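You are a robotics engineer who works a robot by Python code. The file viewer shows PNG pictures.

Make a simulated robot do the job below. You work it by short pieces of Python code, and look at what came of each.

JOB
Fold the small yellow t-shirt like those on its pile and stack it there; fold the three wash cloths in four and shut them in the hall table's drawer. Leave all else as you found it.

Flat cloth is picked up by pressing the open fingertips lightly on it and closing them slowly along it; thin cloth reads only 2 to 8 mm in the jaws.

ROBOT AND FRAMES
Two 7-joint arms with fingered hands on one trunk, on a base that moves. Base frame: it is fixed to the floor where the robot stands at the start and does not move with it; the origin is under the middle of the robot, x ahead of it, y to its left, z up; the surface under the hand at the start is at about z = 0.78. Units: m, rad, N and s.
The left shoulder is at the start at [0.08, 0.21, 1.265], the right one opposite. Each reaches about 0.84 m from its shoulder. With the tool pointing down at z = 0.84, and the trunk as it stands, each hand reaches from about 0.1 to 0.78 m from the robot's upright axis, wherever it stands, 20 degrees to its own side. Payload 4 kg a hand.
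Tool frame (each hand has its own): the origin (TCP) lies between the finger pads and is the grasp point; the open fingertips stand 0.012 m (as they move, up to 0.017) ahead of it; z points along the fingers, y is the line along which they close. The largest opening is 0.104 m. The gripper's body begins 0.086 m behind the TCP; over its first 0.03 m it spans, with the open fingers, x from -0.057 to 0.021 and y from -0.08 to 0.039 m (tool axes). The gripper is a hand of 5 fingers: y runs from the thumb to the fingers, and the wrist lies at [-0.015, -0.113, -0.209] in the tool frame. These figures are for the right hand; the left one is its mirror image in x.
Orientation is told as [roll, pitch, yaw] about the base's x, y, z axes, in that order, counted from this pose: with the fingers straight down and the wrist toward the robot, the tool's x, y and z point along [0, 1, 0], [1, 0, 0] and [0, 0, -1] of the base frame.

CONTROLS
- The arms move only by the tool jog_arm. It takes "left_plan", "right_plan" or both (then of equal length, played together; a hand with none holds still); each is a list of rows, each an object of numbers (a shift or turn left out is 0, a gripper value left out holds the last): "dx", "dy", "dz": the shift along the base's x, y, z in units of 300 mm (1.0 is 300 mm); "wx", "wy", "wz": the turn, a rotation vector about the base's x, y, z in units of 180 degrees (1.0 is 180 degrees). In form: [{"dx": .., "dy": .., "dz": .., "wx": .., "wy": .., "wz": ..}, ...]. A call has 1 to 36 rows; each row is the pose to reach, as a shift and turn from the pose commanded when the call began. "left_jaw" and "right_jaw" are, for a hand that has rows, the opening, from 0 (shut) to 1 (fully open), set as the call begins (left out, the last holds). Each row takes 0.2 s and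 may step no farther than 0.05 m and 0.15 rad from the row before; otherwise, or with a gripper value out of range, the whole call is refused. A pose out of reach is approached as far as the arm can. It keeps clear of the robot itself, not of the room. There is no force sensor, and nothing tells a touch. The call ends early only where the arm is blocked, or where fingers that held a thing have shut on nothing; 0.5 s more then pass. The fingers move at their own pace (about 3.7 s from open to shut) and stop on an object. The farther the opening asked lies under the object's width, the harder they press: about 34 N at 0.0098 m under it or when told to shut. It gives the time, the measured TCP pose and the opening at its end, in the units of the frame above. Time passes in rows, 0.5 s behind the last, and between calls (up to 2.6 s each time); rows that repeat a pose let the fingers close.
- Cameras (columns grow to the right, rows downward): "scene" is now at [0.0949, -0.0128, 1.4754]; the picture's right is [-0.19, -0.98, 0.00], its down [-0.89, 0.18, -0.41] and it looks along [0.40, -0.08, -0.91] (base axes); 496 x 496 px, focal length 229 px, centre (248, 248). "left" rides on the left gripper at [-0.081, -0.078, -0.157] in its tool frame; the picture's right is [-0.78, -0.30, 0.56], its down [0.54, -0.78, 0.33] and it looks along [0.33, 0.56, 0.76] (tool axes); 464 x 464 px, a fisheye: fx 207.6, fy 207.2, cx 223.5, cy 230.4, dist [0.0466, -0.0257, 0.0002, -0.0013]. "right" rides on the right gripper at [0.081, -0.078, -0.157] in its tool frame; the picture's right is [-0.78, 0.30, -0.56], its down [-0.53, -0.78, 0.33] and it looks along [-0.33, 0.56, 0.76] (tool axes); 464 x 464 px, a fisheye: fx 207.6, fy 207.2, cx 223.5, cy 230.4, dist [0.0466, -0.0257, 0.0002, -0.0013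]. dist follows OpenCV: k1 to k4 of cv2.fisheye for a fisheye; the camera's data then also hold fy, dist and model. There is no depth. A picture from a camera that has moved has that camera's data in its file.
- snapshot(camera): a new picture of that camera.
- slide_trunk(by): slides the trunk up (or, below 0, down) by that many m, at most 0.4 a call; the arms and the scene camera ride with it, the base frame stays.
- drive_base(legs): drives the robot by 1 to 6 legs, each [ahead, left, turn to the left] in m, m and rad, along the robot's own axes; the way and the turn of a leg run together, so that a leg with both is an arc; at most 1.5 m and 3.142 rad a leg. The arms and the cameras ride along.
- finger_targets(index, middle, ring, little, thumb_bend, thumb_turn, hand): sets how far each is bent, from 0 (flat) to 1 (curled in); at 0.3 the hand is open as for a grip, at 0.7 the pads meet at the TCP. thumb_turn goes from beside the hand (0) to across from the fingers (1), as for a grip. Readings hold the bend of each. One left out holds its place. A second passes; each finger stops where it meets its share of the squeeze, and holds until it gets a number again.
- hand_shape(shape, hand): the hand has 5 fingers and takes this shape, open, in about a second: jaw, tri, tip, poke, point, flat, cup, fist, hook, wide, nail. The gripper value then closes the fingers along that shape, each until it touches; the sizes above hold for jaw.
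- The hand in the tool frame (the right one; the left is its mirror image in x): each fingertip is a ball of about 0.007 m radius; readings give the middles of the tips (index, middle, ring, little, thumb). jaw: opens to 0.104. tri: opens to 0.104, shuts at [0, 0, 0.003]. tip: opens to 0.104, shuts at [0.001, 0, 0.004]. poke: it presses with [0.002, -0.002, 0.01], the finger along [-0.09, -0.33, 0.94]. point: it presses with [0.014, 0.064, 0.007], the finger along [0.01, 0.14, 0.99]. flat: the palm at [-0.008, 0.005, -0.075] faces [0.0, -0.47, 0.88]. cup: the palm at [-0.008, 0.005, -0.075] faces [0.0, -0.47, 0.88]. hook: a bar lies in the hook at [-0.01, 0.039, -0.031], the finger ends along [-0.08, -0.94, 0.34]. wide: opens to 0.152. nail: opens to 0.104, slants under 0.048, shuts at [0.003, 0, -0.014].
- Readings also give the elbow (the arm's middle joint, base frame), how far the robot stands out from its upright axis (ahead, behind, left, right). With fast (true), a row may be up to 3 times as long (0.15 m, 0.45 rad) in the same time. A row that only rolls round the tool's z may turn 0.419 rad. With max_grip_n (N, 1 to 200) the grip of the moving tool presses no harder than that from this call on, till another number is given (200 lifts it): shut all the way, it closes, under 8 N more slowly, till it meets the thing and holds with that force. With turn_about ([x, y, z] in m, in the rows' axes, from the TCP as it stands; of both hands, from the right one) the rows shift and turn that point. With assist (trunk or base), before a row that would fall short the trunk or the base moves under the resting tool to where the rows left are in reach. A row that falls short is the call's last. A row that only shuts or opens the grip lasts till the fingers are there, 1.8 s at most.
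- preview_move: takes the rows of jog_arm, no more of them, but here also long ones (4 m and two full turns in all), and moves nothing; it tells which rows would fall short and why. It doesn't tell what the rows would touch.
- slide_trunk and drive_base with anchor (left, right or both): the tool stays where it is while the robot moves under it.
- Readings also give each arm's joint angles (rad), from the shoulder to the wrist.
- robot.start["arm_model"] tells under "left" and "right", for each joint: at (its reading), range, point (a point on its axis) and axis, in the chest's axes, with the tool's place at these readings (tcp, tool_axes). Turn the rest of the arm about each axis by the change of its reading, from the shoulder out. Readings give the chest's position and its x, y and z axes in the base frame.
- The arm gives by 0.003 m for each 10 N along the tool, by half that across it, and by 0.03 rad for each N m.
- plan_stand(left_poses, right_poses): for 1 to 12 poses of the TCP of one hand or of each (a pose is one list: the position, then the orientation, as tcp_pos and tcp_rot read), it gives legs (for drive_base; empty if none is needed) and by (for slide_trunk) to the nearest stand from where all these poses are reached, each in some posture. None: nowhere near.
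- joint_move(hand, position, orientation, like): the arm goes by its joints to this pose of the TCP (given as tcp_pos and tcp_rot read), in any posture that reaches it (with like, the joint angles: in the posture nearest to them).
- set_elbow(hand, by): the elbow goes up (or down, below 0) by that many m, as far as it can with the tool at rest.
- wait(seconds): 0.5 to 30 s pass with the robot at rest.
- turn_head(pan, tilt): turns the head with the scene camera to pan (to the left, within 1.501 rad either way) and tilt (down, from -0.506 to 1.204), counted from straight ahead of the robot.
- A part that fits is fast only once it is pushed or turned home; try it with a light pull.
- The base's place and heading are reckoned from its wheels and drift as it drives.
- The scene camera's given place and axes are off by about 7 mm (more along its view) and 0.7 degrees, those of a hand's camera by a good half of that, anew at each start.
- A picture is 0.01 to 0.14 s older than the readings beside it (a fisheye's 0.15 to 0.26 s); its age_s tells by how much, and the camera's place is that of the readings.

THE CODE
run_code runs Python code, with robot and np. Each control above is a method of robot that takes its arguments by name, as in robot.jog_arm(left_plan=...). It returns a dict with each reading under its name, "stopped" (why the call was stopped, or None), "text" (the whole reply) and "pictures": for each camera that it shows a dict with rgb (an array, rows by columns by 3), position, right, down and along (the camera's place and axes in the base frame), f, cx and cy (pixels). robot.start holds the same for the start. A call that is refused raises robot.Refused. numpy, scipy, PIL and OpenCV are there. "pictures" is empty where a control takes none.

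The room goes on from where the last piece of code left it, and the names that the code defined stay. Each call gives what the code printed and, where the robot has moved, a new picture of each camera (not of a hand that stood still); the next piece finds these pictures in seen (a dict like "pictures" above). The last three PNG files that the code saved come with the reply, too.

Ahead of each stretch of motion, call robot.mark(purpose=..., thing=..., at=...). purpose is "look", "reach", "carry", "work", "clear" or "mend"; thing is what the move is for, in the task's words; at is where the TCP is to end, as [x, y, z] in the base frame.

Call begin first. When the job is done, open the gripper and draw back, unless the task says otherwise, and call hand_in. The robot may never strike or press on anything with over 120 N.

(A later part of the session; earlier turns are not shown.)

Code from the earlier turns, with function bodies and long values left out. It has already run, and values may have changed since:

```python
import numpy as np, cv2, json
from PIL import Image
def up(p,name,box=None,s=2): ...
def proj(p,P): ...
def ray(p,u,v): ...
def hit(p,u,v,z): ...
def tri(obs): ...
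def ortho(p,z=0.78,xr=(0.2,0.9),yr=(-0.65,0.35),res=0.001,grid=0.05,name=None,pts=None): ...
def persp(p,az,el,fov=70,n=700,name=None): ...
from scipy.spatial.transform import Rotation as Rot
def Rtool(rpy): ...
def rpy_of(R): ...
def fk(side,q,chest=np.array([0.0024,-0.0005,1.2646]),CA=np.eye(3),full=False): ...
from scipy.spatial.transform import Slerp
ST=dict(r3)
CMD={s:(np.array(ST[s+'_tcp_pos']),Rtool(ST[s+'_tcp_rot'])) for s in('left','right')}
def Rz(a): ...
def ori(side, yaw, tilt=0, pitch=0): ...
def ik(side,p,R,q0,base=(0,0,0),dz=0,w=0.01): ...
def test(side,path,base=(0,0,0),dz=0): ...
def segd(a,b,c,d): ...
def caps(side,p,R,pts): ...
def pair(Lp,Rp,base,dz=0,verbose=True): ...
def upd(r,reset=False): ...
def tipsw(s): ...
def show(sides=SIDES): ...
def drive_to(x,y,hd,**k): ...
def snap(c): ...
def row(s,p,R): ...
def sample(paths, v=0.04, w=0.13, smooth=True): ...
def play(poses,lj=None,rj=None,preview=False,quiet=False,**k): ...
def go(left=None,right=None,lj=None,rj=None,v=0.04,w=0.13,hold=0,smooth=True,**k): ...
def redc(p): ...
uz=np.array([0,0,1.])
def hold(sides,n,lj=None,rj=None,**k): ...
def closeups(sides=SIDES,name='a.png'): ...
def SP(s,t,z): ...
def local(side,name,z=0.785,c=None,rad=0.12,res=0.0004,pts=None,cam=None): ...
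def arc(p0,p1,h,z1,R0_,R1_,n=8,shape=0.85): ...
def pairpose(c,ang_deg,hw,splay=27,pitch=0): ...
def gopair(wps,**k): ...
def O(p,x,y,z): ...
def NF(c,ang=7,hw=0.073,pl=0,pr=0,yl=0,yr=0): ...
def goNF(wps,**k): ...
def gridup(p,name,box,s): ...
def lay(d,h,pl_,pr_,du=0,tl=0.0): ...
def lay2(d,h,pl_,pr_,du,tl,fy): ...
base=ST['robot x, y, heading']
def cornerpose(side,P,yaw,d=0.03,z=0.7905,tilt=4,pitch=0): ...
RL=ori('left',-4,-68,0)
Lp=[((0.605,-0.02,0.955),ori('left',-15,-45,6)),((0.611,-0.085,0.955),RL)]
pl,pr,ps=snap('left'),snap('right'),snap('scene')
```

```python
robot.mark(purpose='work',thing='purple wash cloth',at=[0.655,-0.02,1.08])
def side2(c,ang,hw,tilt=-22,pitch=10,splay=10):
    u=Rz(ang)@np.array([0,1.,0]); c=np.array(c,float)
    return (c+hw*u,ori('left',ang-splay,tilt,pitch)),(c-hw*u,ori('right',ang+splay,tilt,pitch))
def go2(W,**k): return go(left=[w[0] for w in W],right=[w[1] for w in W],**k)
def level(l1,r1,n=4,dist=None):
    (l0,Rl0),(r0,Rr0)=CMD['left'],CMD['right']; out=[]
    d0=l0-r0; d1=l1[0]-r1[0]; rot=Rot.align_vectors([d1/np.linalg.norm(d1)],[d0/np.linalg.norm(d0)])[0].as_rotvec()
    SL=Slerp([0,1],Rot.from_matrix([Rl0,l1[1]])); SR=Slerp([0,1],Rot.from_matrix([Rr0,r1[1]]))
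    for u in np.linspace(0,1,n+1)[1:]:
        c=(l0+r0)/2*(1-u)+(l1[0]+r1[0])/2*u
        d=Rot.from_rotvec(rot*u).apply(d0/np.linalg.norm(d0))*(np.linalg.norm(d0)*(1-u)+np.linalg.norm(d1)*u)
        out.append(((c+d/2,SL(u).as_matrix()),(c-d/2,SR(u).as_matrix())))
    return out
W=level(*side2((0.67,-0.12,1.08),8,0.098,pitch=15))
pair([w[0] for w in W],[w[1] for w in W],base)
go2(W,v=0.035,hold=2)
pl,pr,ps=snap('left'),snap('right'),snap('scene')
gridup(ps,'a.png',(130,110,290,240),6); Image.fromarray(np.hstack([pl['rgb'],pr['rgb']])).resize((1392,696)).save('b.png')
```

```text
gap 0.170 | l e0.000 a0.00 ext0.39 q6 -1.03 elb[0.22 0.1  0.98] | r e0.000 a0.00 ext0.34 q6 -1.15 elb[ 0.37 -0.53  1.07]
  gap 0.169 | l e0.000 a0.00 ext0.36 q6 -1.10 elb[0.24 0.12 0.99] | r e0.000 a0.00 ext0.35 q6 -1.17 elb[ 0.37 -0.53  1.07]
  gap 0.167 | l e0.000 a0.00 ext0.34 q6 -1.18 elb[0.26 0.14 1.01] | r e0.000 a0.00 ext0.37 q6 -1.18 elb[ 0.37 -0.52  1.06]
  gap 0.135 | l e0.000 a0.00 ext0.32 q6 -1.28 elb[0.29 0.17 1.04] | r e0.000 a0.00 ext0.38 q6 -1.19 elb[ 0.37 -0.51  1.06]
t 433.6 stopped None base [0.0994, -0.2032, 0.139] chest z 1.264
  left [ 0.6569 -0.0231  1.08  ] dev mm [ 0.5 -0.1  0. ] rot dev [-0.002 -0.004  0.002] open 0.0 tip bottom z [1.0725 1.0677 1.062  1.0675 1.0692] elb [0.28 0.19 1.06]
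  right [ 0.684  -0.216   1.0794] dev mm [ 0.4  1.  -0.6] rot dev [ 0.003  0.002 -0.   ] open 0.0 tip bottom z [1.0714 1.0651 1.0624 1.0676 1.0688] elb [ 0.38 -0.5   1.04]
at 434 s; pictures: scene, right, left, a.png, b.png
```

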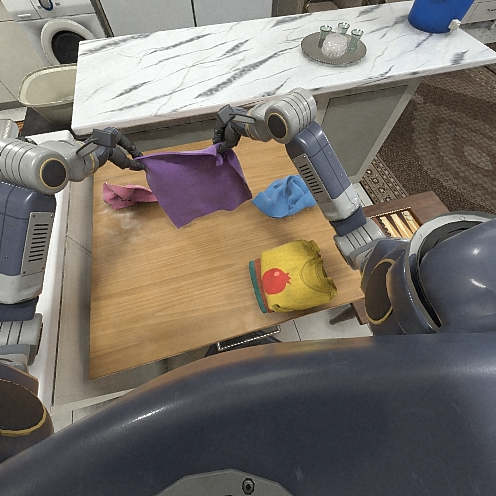

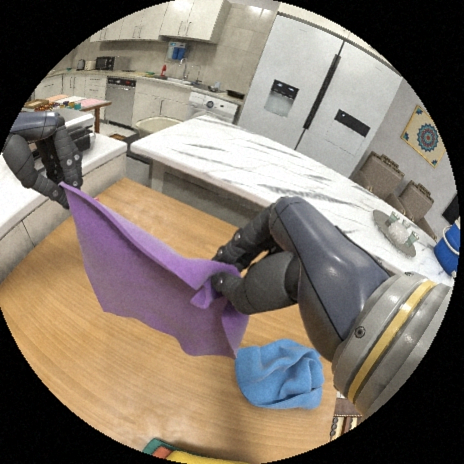

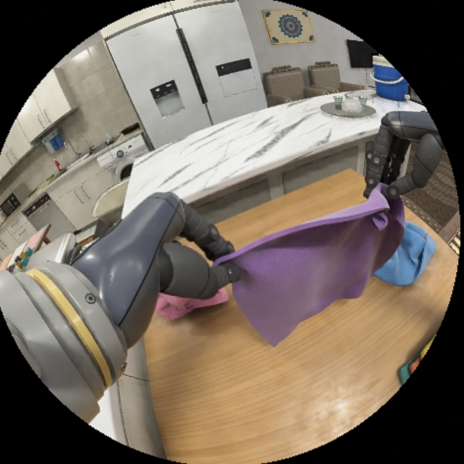

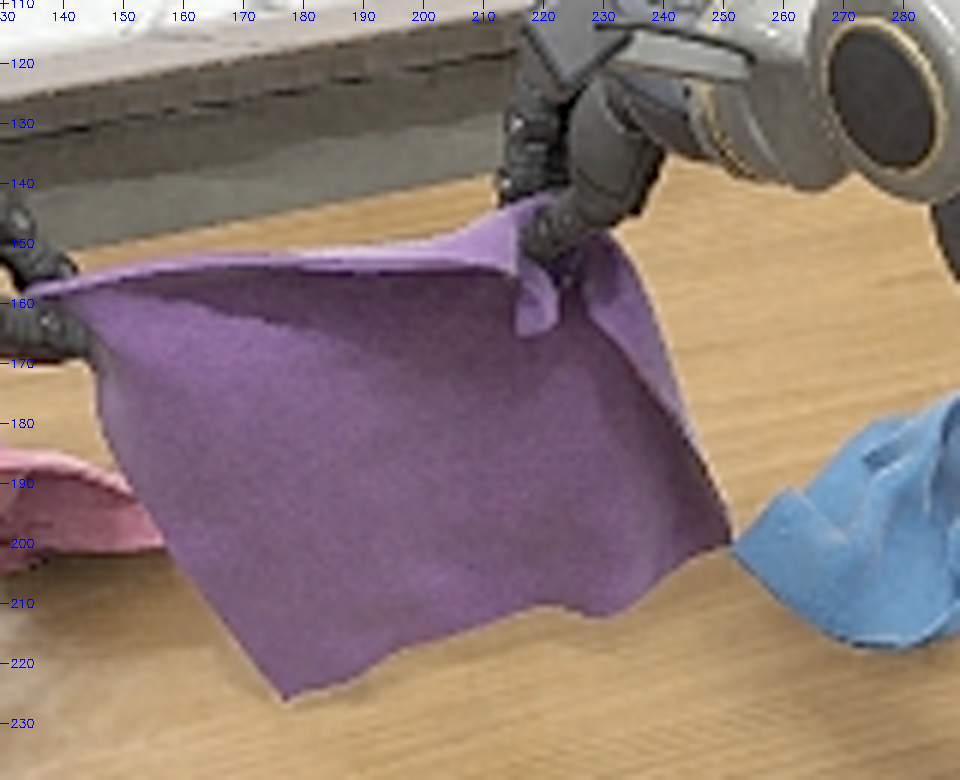

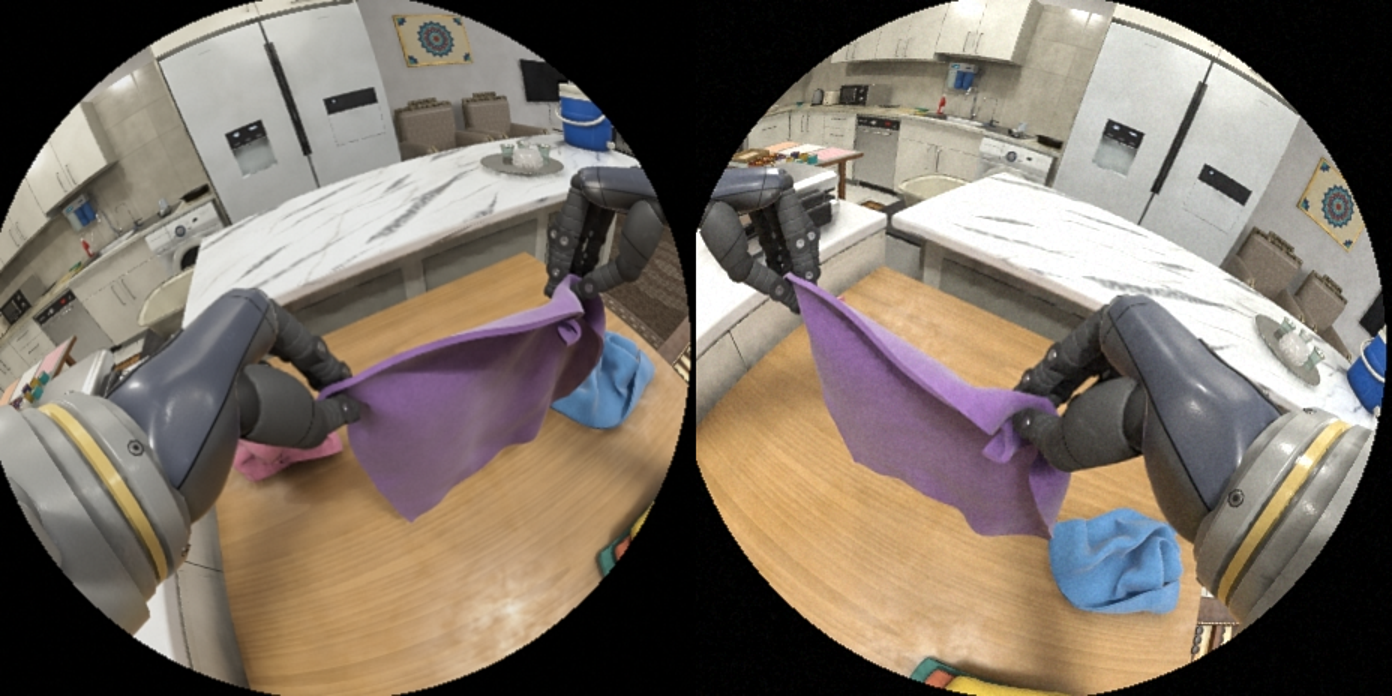

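```python
for n,o in (('BL lr',[(pl,275,347),(pr,104,310)]),('BL ls',[(pl,275,347),(ps,177,226)]),('BR',[(ps,251,200),(pr,236,358)]),('mid',[(pl,357,296),(pr,186,354)])):
    X,e=tri(o); print(n,X.round(3),e)
```

```text
BL lr [ 0.638 -0.045  0.807] [0.0023, 0.0023]
BL ls [ 0.631 -0.044  0.844] [0.0008, 0.0008]
BR [ 0.687 -0.304  0.862] [0.0081, 0.0081]
mid [ 0.66  -0.231  0.84 ] [0.0054, 0.0054]
at 434 s; pictures: none, as the robot has not moved
```

```python
def S(d,z,pitch,sk,C=(0.74,-0.08),ang=8,hw=0.097,tilt=-18,splay=12,SK=0.022):
    # d: distance toward the robot from C; sk: direction angle (deg) of cloth at the hands (90 hanging, 0 hands on robot side, 180 hands on far side)
    u=Rz(ang)@np.array([1.,0,0]); c=np.array([C[0],C[1],z])-d*u
    t=-u*np.cos(np.radians(sk))+uz*np.sin(np.radians(sk))
    l,r=side2(c,ang,hw,tilt,pitch,splay); return (l[0]+t*SK/2,l[1]),(r[0]-t*SK/2,r[1])
W=[S(0.0,1.06,15,90),S(0.02,1.02,18,85),S(0.09,0.965,22,65),S(0.17,0.91,25,45),S(0.225,0.875,22,35)]
pair([w[0] for w in W],[w[1] for w in W],base)
go2(W,v=[0.03,0.02,0.028,0.03,0.025])
pl,pr,ps=snap('left'),snap('right'),snap('scene')
def orthos(ps_,z,xr,yr,res=0.0006,names=('a.png','b.png','c.png')):
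    for p_,n in zip(ps_,names): ortho(p_,z=z,xr=xr,yr=yr,res=res,name=n,grid=0.02)
orthos((pl,pr,ps),0.783,(0.46,0.82),(-0.32,0.12),0.0005)
```

```text
gap 0.122 | l e0.000 a0.00 ext0.40 q6 -1.12 elb[0.33 0.19 1.08] | r e0.000 a0.00 ext0.46 q6 -1.00 elb[ 0.41 -0.47  1.09]
  gap 0.121 | l e0.000 a0.00 ext0.38 q6 -1.02 elb[0.29 0.17 1.04] | r e0.000 a0.00 ext0.44 q6 -0.90 elb[ 0.38 -0.48  1.05]
  gap 0.120 | l e0.000 a0.00 ext0.32 q6 -0.97 elb[0.19 0.08 0.97] | r e0.000 a0.00 ext0.39 q6 -0.80 elb[ 0.29 -0.47  0.99]
  gap 0.118 | l e0.000 a0.00 ext0.29 q6 -0.95 elb[ 0.11 -0.09  0.99] | r e0.000 a0.00 ext0.36 q6 -0.64 elb[ 0.16 -0.42  0.96]
  gap 0.120 | l e0.000 a0.00 ext0.29 q6 -0.99 elb[ 0.08 -0.13  1.02] | r e0.000 a0.00 ext0.34 q6 -0.63 elb[ 0.1  -0.39  0.98]
t 441.2 stopped None base [0.0994, -0.2032, 0.139] chest z 1.2648
  left [ 0.4947 -0.017   0.8809] dev mm [-0.1 -0.5 -0.4] rot dev [-0.002 -0.001  0.001] open 0.0 tip bottom z [0.8735 0.8685 0.8646 0.8713 0.8692] elb [ 0.1  -0.15  1.02]
  right [ 0.5399 -0.206   0.8683] dev mm [ 0.3  0.1 -0.4] rot dev [-0.004 -0.002  0.003] open 0.0 tip bottom z [0.8606 0.8543 0.8533 0.8597 0.8573] elb [ 0.09 -0.35  0.99]
at 441 s; pictures: scene, right, left, a.png, b.png, c.png
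```

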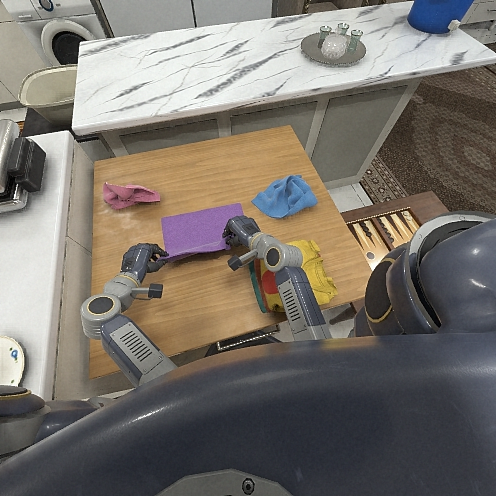

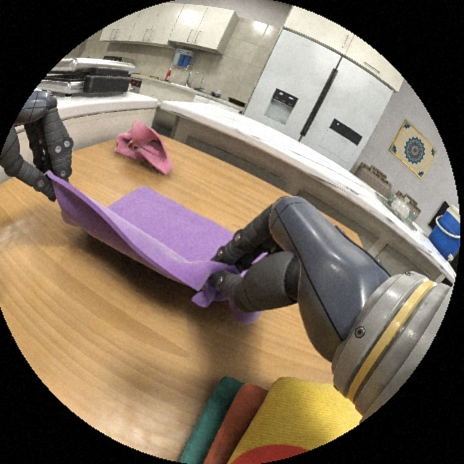

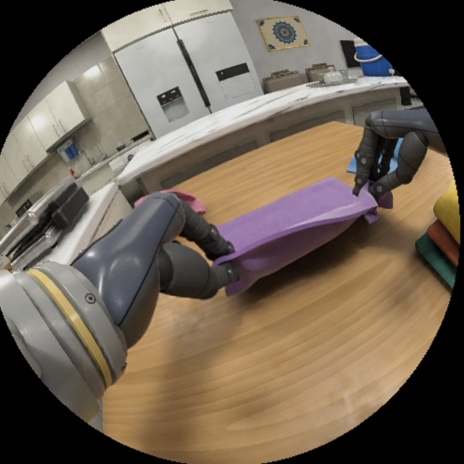

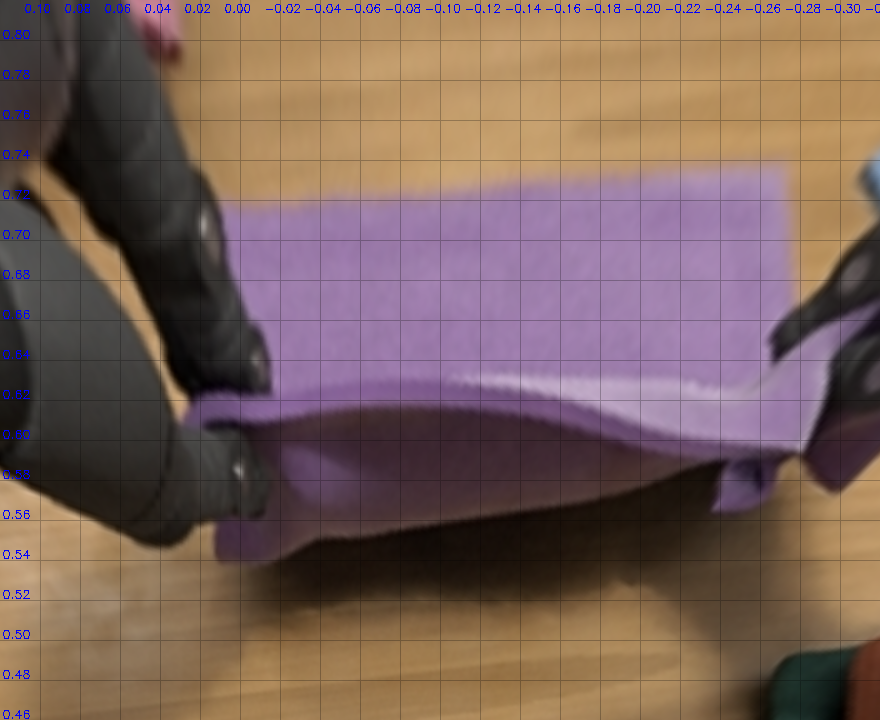

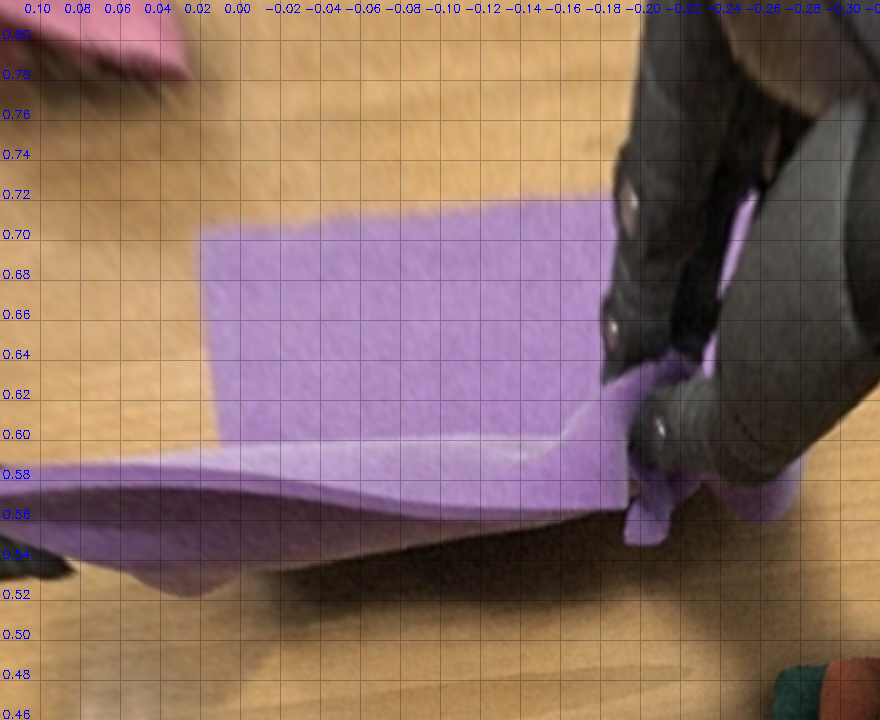

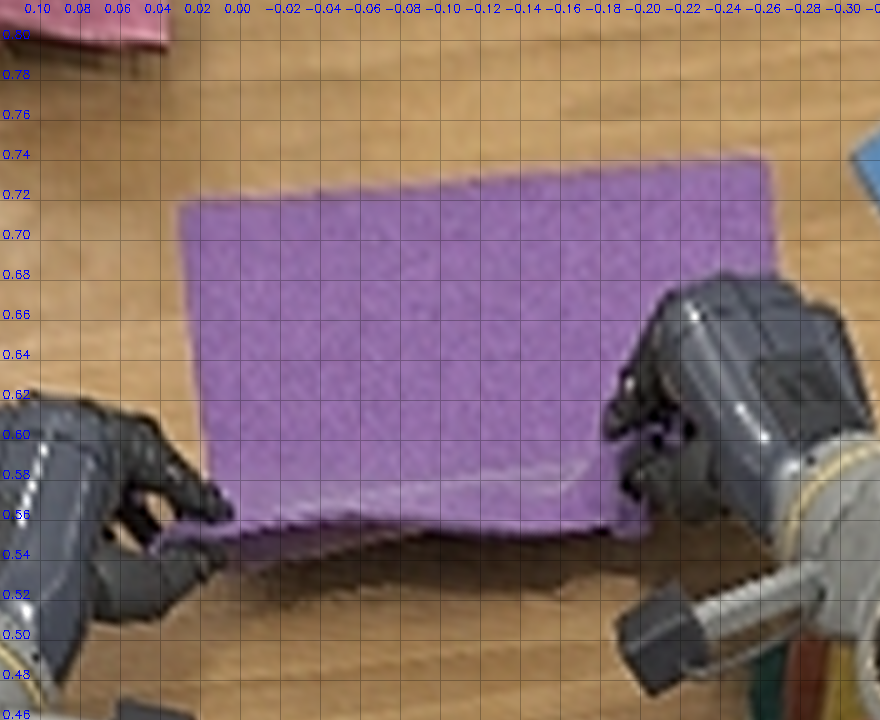

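```python
def foldpath(side,pe,Re,apex,fr=(0.35,0.65,0.88,1.0),hs=(1.0,0.85,0.4,0.0)):
    p0,R0_=CMD[side]; SL=Slerp([0,1],Rot.from_matrix([R0_,Re])); out=[]; pe=np.array(pe,float)
    for f,h in zip(fr,hs):
        q=p0+(pe-p0)*f; q[2]=pe[2]+(apex-pe[2])*h; out.append((q,SL(f).as_matrix()))
    return out
robot.mark(purpose='work',thing='purple wash cloth',at=[0.69,-0.005,0.806])
Lp=foldpath('left',(0.688,-0.005,0.808),ori('left',-2,-12,-22),0.895)
Rp=foldpath('right',(0.677,-0.220,0.808),ori('right',-6,-12,-22),0.872)
pair(Lp,Rp,base)
r=go(left=Lp,right=Rp,v=0.025,preview=True)
if 'every row is in reach' in r['text']:
    go(left=Lp,right=Rp,v=[0.025,0.025,0.022,0.015])
    pl,pr,ps=snap('left'),snap('right'),snap('scene')
    orthos((pl,pr,ps),0.786,(0.5,0.8),(-0.32,0.08),0.0005)
```

```text
gap 0.106 | l e0.000 a0.00 ext0.32 q6 -1.20 elb[0.16 0.   0.96] | r e0.000 a0.00 ext0.37 q6 -0.99 elb[ 0.21 -0.43  0.97]
  gap 0.093 | l e0.000 a0.00 ext0.40 q6 -1.32 elb[0.25 0.1  0.99] | r e0.000 a0.00 ext0.43 q6 -1.20 elb[ 0.29 -0.44  0.99]
  gap 0.083 | l e0.000 a0.00 ext0.49 q6 -1.28 elb[0.33 0.11 1.02] | r e0.000 a0.00 ext0.50 q6 -1.22 elb[ 0.35 -0.43  1.02]
  gap 0.079 | l e0.000 a0.00 ext0.54 q6 -1.20 elb[0.37 0.1  1.05] | r e0.000 a0.00 ext0.54 q6 -1.17 elb[ 0.37 -0.41  1.04]
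10 rows: every row is in reach
left fingertips at the last pose, as now bent (base frame): [[0.691, -0.014, 0.803], [0.691, -0.001, 0.8], [0.689, 0.021, 0.801], [0.696, 0.038, 0.809], [0.681, -0.006, 0.808]]
right fingertips at the last pose, as now bent (base frame): [[0.682, -0.212, 0.803], [0.678, -0.23, 0.8], [0.674, -0.246, 0.802], [0.679, -0.264, 0.809], [0.67, -0.218, 0.809]]
t 444.1 stopped None base [0.0994, -0.2032, 0.139] chest z 1.2643
  left [ 0.689  -0.0055  0.8078] dev mm [ 1.  -0.5 -0.2] rot dev [ 0.    -0.002  0.002] open 0.0 tip bottom z [0.796  0.7927 0.7945 0.8017 0.8013] elb [0.37 0.12 1.08]
  right [ 0.677  -0.2187  0.8086] dev mm [0.  1.3 0.6] rot dev [-0.    -0.001 -0.002] open 0.0 tip bottom z [0.7958 0.7927 0.796  0.8028 0.8025] elb [ 0.39 -0.44  1.03]
at 444 s; pictures: scene, right, left, a.png, b.png, c.png
```

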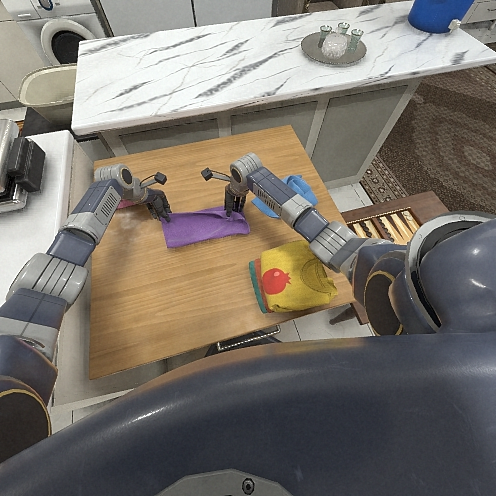

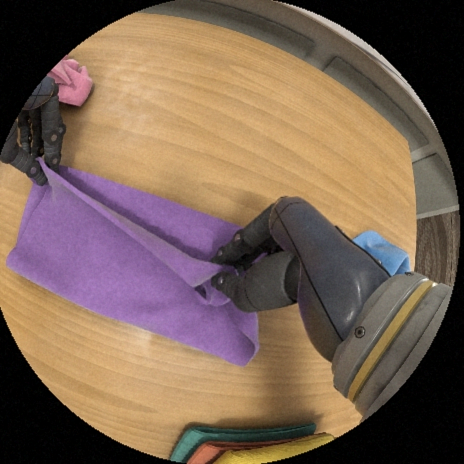

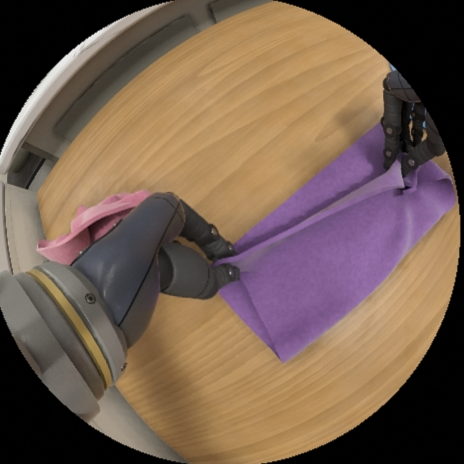

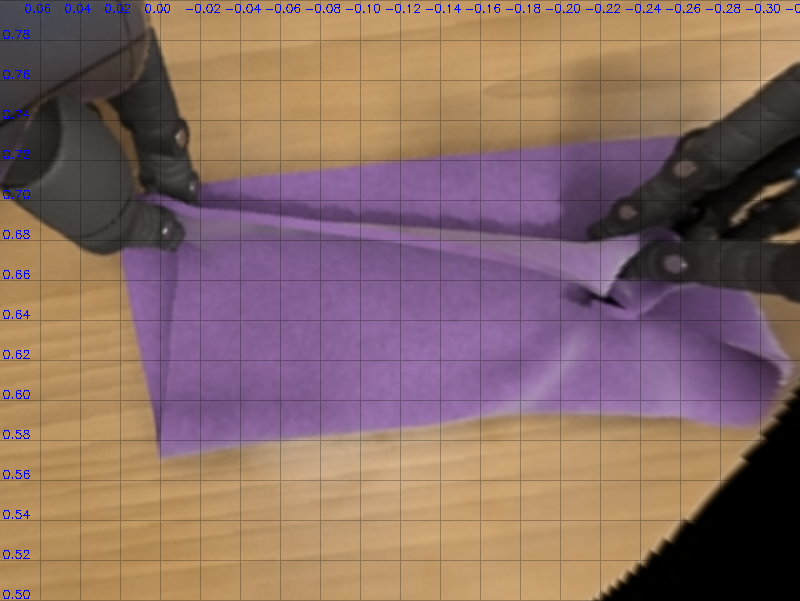

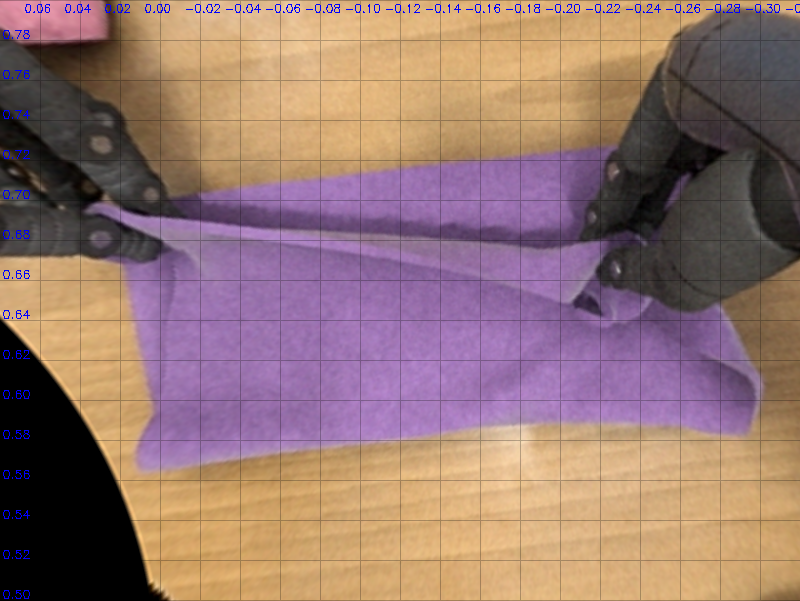

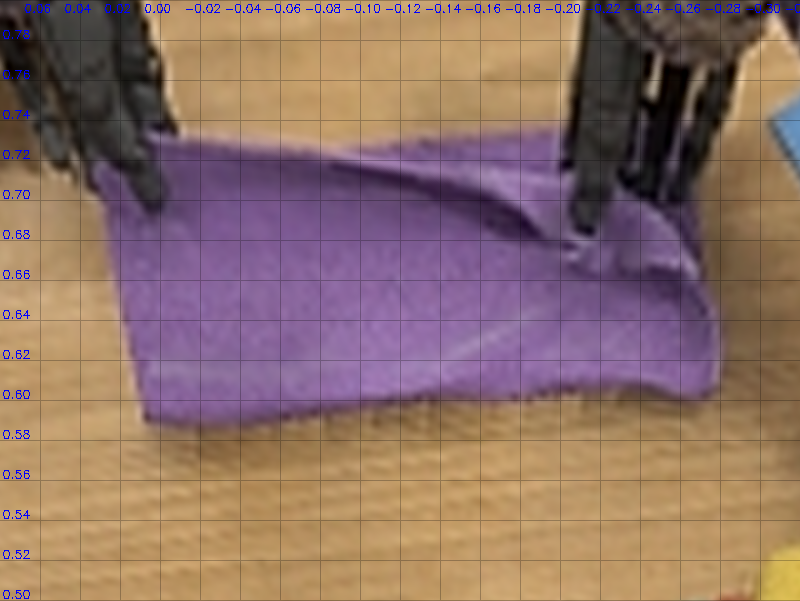

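```python
robot.mark(purpose='clear',thing='purple wash cloth',at=[0.69,-0.005,0.88])
(L0,RL),(R0_,RR)=CMD['left'],CMD['right']
v_=lambda *a: np.array(a,float)
go(left=[(L0+v_(0.004,0,0.002),RL),(L0+v_(0.008,0.002,0.005),RL)],right=[(R0_+v_(0.005,-0.003,0.003),RR),(R0_+v_(0.012,-0.006,0.008),RR)],lj=0.4,rj=0.5,v=0.004,quiet=True)
go(left=[(L0+v_(0.02,0.008,0.035),RL),(L0+v_(0.0,0.02,0.09),ori('left',-25,-5,-5))],right=[(R0_+v_(0.035,-0.022,0.025),RR),(R0_+v_(0.03,-0.03,0.09),ori('right',15,-5,-5))],v=[0.015,0.03])
pl,pr,ps=snap('left'),snap('right'),snap('scene')
orthos((pl,pr,ps),0.786,(0.5,0.8),(-0.32,0.08),0.0005)
```

```text
t 448.3 stopped None base [0.0994, -0.2032, 0.139] chest z 1.2651
  left [0.6873 0.0146 0.8985] dev mm [-0.7 -0.4  0.5] rot dev [-0.004 -0.001  0.001] open 0.0432 tip bottom z [0.8857 0.8838 0.8864 0.8965 0.8905] elb [0.33 0.17 1.08]
  right [ 0.7069 -0.2497  0.8982] dev mm [-0.1  0.3  0.2] rot dev [-0.004  0.001  0.001] open 0.0523 tip bottom z [0.8854 0.8834 0.8858 0.8961 0.8916] elb [ 0.39 -0.48  1.04]
at 448 s; pictures: scene, right, left, a.png, b.png, c.png
```

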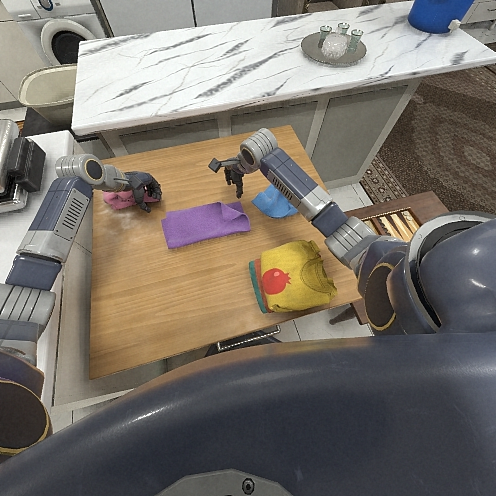

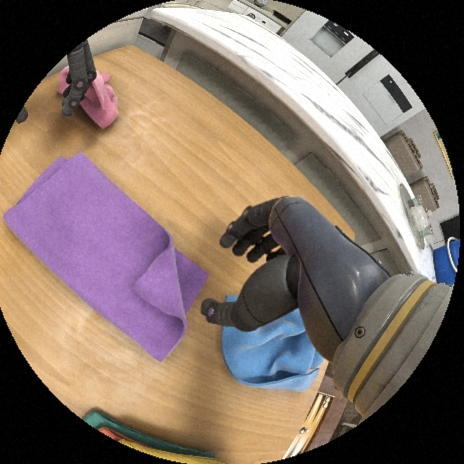

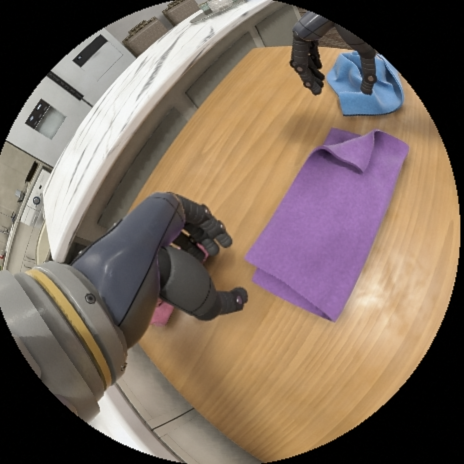

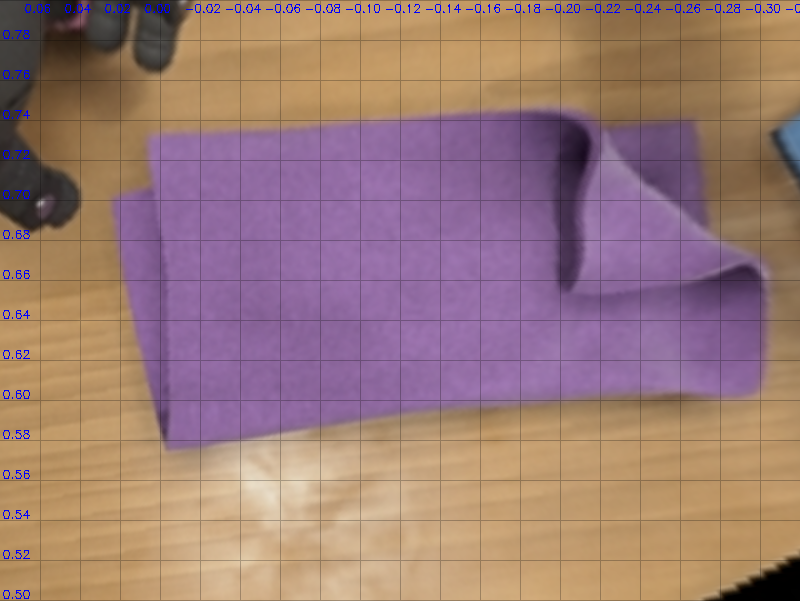

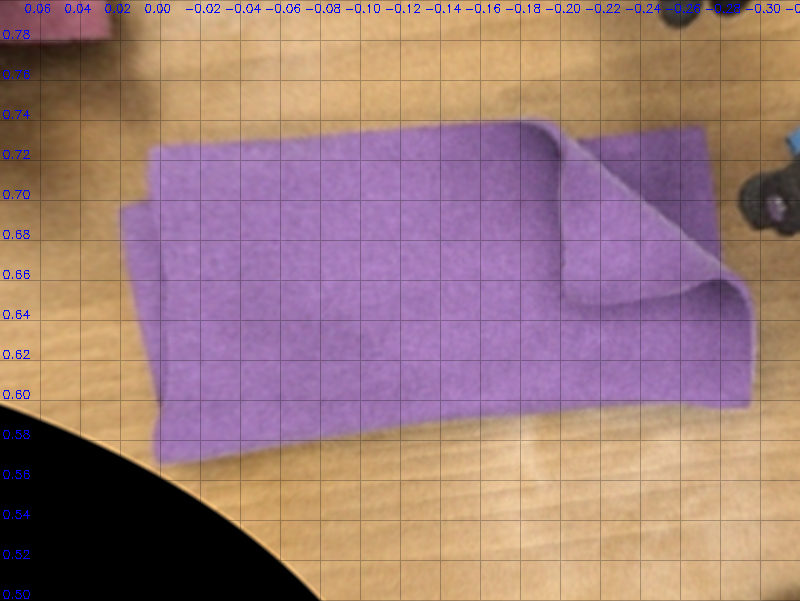

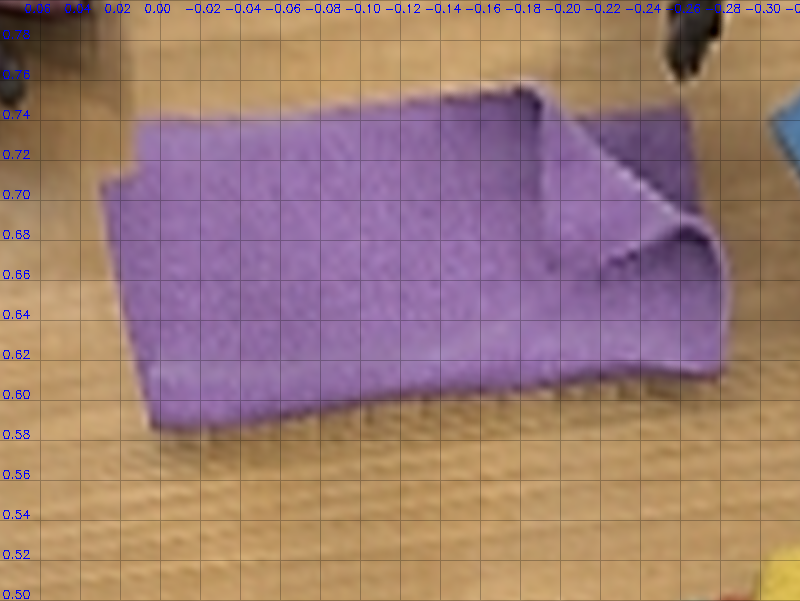

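```python
for n,o in (('ear tip',[(pl,363,171),(pr,132,286)]),('roll a',[(pl,322,147),(pr,171,234)]),('roll b',[(pl,377,130),(pr,185,320)]),('top L',[(pl,245,260),(pr,82,153)]),('low L',[(pl,251,278),(pr,62,157)]),('low R',[(pl,332,128),(pr,208,272)])):
    X,e=tri(o); print(n,X.round(3),e)
robot.mark(purpose='mend',thing='purple wash cloth',at=[0.703,0.0,0.7925])
RL=ori('left',-80,10,0); RR=ori('right',28,8,0)
Lp=[((0.715,-0.012,0.85),ori('left',-65,6,0)),((0.721,-0.02,0.81),RL),((0.721,-0.02,0.7925),RL)]
Rp=[((0.66,-0.215,0.865),ori('right',24,4,0)),((0.642,-0.197,0.83),RR),((0.64,-0.195,0.812),RR)]
pair(Lp,Rp,base)
go(left=Lp,right=Rp,lj=0,rj=0,v=[0.015,0.015,0.008])
go(left=[((0.705,-0.002,0.7925),RL)],v=0.006)
pl,pr,ps=snap('left'),snap('right'),snap('scene')
orthos((pl,pr),0.786,(0.5,0.8),(-0.32,0.08),0.0005); closeups(name='c.png')
```

```text
ear tip [ 0.651 -0.202  0.794] [0.0018, 0.0018]
roll a [ 0.722 -0.193  0.822] [0.0045, 0.0045]
roll b [ 0.66  -0.279  0.808] [0.0003, 0.0003]
top L [0.73  0.008 0.778] [0.0015, 0.0015]
low L [0.701 0.022 0.781] [0.0036, 0.0036]
low R [ 0.741 -0.27   0.781] [0.0002, 0.0002]
  gap 0.123 | l e0.000 a0.00 ext0.53 q6 -1.10 elb[0.36 0.14 1.07] | r e0.000 a0.00 ext0.45 q6 -1.09 elb[ 0.35 -0.48  1.03]
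  gap 0.097 | l e0.000 a0.00 ext0.57 q6 -1.11 elb[0.39 0.11 1.08] | r e0.000 a0.00 ext0.46 q6 -1.02 elb[ 0.34 -0.47  1.02]
  gap 0.096 | l e0.000 a0.00 ext0.57 q6 -1.08 elb[0.39 0.1  1.08] | r e0.000 a0.00 ext0.47 q6 -0.97 elb[ 0.34 -0.47  1.02]
t 451.1 stopped None base [0.0994, -0.2032, 0.139] chest z 1.2645
  left [ 0.7224 -0.022   0.7949] dev mm [ 1.4 -2.   2.4] rot dev [-0.002 -0.001 -0.004] open 0.0 tip bottom z [0.7828 0.7872 0.7927 0.8071 0.7883] elb [0.39 0.08 1.1 ]
  right [ 0.6397 -0.1944  0.8125] dev mm [-0.3  0.6  0.5] rot dev [ 0.004  0.004 -0.004] open 0.0 tip bottom z [0.8006 0.8039 0.8088 0.8232 0.8034] elb [ 0.33 -0.46  1.  ]
t 452.6 stopped None base [0.0994, -0.2032, 0.139] chest z 1.2644
  left [ 0.7067 -0.004   0.795 ] dev mm [ 1.7 -2.   2.5] rot dev [-0.004 -0.004 -0.002] open 0.0 tip bottom z [0.7829 0.7866 0.7928 0.8073 0.7884] elb [0.37 0.11 1.09]
at 453 s; pictures: scene, right, left, a.png, b.png, c.png
```

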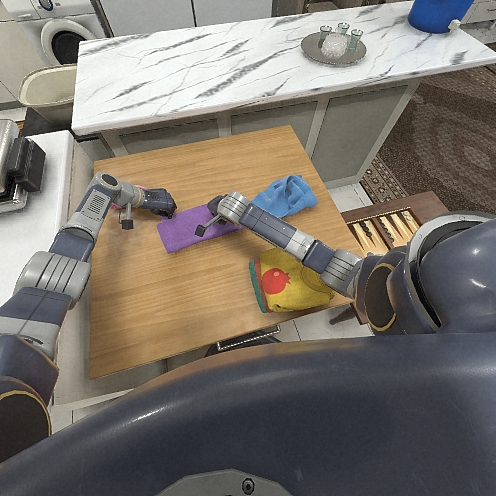

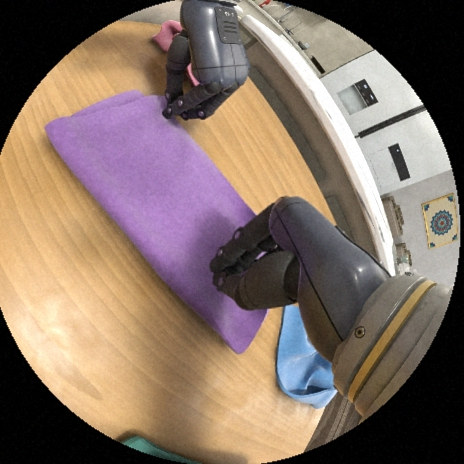

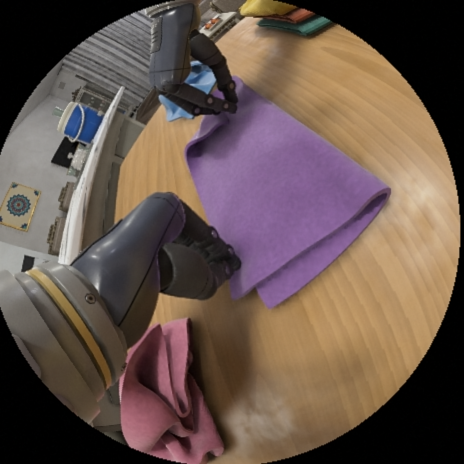

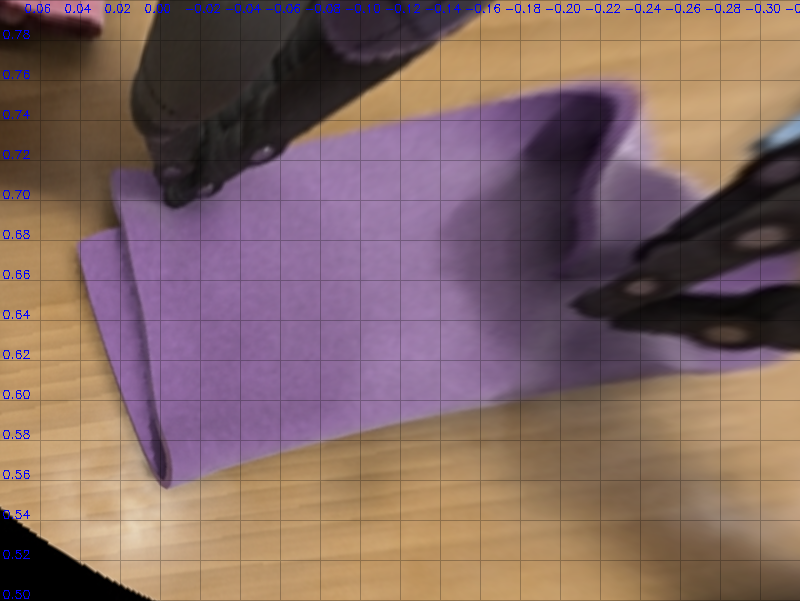

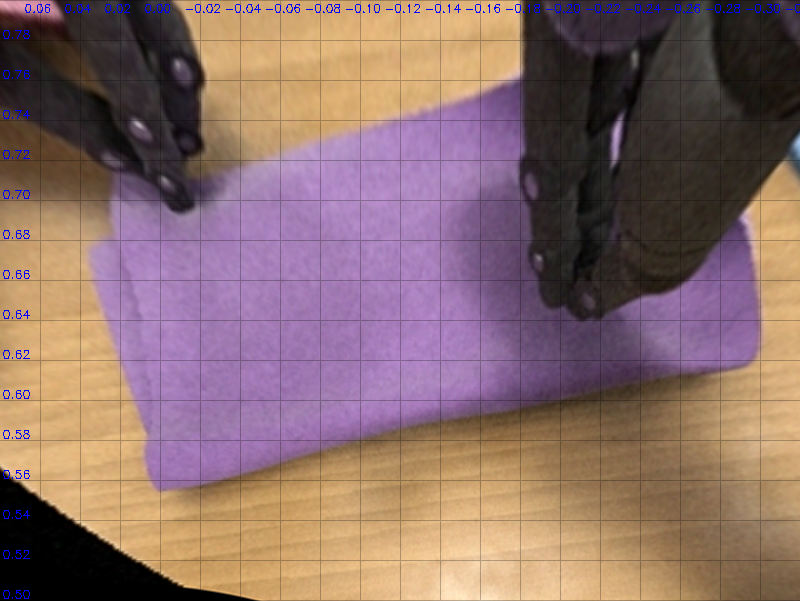

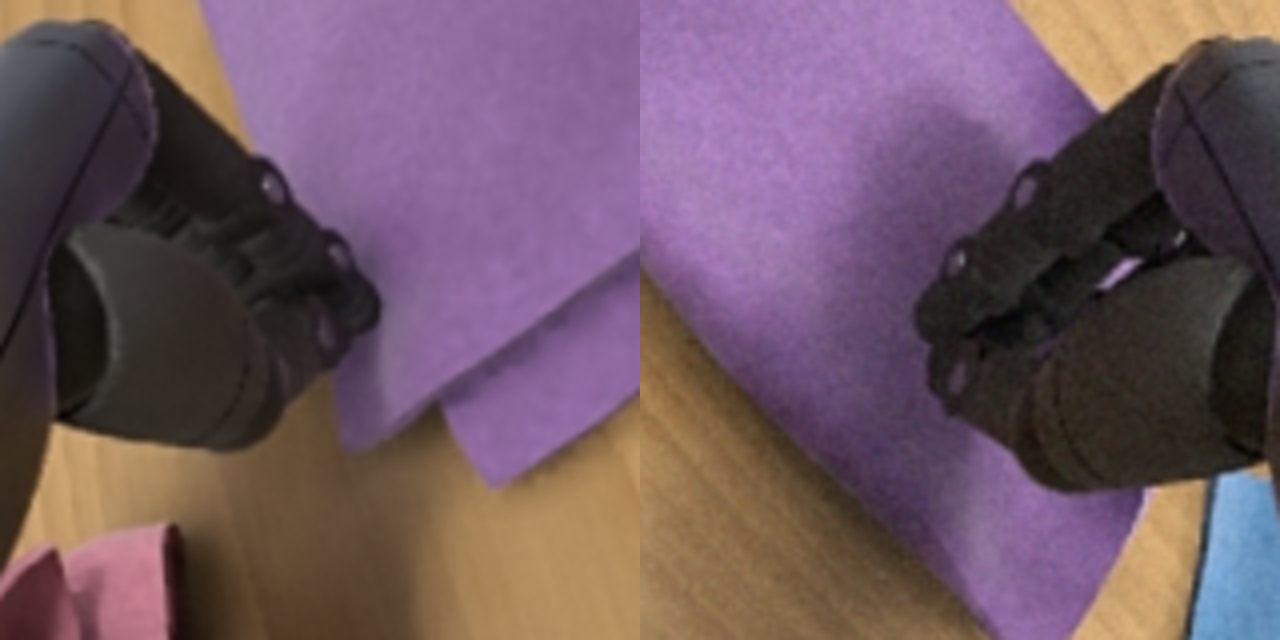

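```python
X=hit(pl,228,116,0.794); print(X.round(3))
Rp=[((0.645,-0.181,0.805),RR),((0.66,-0.187,0.8025),RR),((0.72,-0.225,0.8025),RR),((0.765,-0.255,0.806),RR),((0.775,-0.262,0.83),RR),((0.75,-0.27,0.88),ori('right',35,4,0))]
go(right=Rp,v=[0.015,0.012,0.014,0.014,0.02,0.03])
pl,pr,ps=snap('left'),snap('right'),snap('scene')
orthos((pl,pr,ps),0.786,(0.5,0.8),(-0.32,0.08),0.0005)
```

```text
[ 0.656 -0.197  0.794]
t 456.6 stopped None base [0.0994, -0.2032, 0.139] chest z 1.2644
  right [ 0.7504 -0.269   0.8797] dev mm [ 0.4  1.  -0.3] rot dev [-0.003 -0.002  0.002] open 0.0 tip bottom z [0.8677 0.8694 0.8738 0.8879 0.8729] elb [ 0.4  -0.5   1.06]
at 457 s; pictures: scene, right, a.png, b.png, c.png
```

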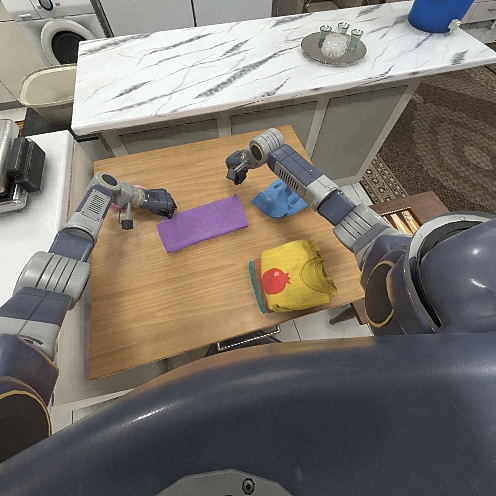

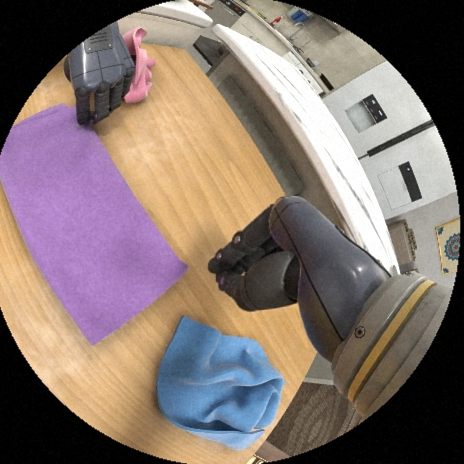

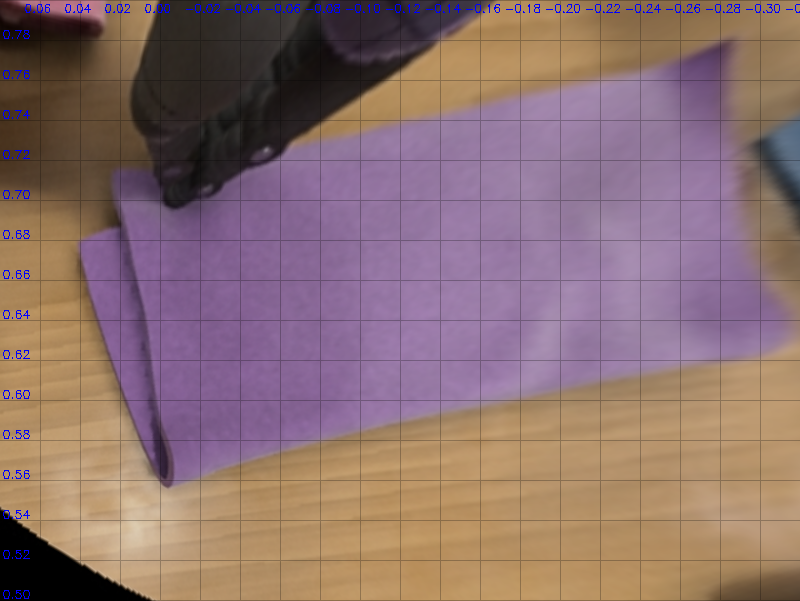

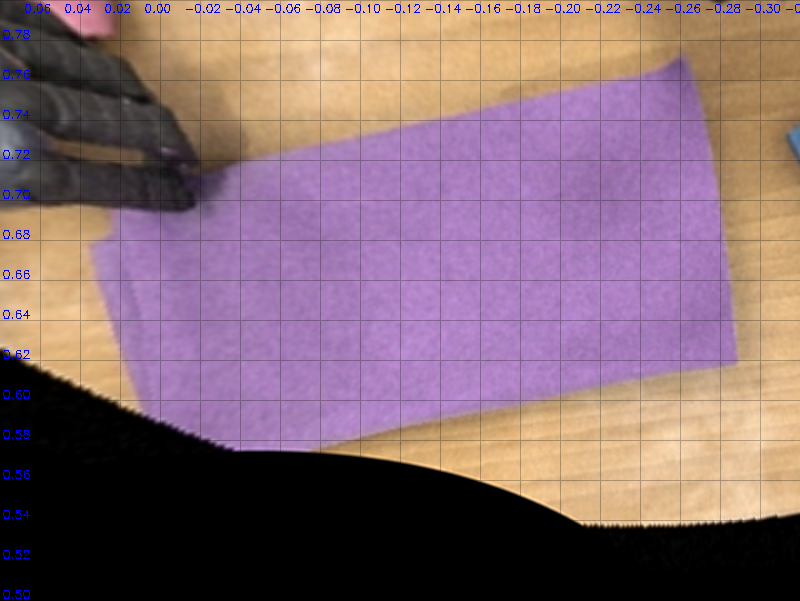

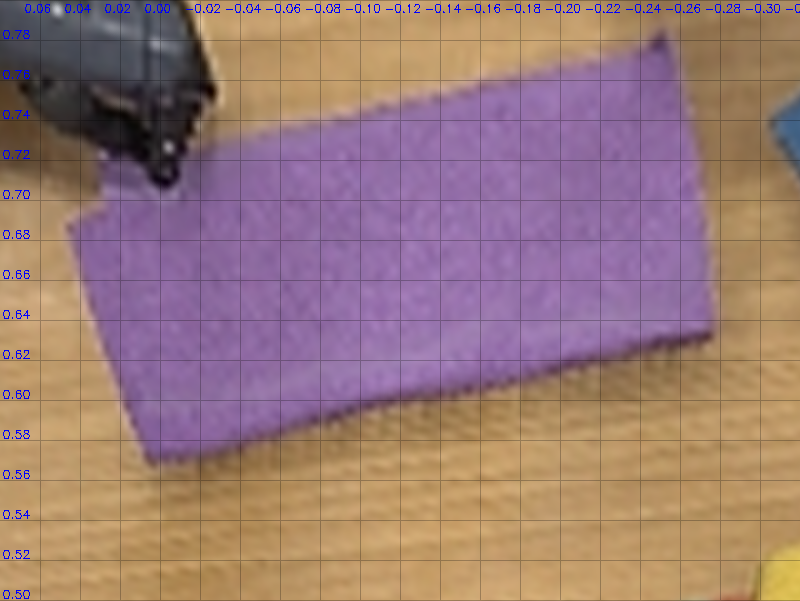

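```python
robot.mark(purpose='mend',thing='purple wash cloth',at=[0.69,-0.035,0.80])
RL=ori('left',-77,3,0)
go(left=[((0.707,-0.006,0.806),RL),((0.711,-0.022,0.808),RL),((0.710,-0.021,0.803),RL),((0.709,-0.020,0.7925),RL)],lj=0.54,v=[0.008,0.004,0.002,0.008])
print(tipsw('left').round(3)); closeups(sides=('left',),name='a.png')
def closeshift(side,frac=1.0,sign=1,extra=2,jaw=0):
    p0,R=CMD[side]; o=ST[side+'_opening']; n=int(np.ceil(o/0.104*3.7/0.2)); d=R[:,1]*sign*frac*o/2; d[2]=0
    return play({side:[(p0+d*min(1,(i+1)/n),R) for i in range(n+extra)]},**{side[0]+'j':jaw})
closeshift('left',0.8)
print(ST['left_fingertips'])
p0=CMD['left'][0]
go(left=[(p0+v_(-0.008,0.003,0.04),RL)],v=0.015)
pl,pr,ps=snap('left'),snap('right'),snap('scene')
gridup(pl,'b.png',(170,70,420,340),4); ortho(pr,z=0.786,xr=(0.5,0.8),yr=(-0.32,0.08),res=0.0005,name='c.png',grid=0.02)
```

```text
t 459.1 stopped None base [0.0994, -0.2032, 0.139] chest z 1.2645
  left [ 0.7097 -0.0215  0.7949] dev mm [ 0.7 -1.5  2.4] rot dev [-0.005 -0.001  0.002] open 0.055 tip bottom z [0.7841 0.7844 0.7886 0.803  0.7844] elb [0.41 0.07 1.12]
[[ 0.711 -0.056  0.791]
 [ 0.728 -0.053  0.791]
 [ 0.744 -0.05   0.796]
 [ 0.759 -0.049  0.81 ]
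 [ 0.701  0.014  0.791]]
t 461.2 stopped None base [0.0994, -0.2032, 0.139] chest z 1.2644
  left [ 0.7132 -0.0376  0.7955] dev mm [-0.7  3.8  3. ] rot dev [-0.004 -0.003  0.004] open 0.0034 tip bottom z [0.7827 0.7836 0.7887 0.8035 0.7845] elb [0.41 0.06 1.12]
[[-0.0059, 0.0122, 0.0056], [0.0107, 0.0073, 0.0055], [0.0268, 0.0026, 0.0013], [0.0429, 0.0061, -0.0127], [-0.0002, -0.0144, 0.0039]]
t 462.4 stopped None base [0.0994, -0.2032, 0.139] chest z 1.2648
  left [ 0.7026 -0.0329  0.8328] dev mm [-3.3  5.5  0.3] rot dev [ 0.002 -0.001  0.004] open 0.0 tip bottom z [0.8208 0.8212 0.8278 0.8401 0.8237] elb [0.38 0.11 1.1 ]
at 463 s; pictures: scene, left, a.png, b.png, c.png
```

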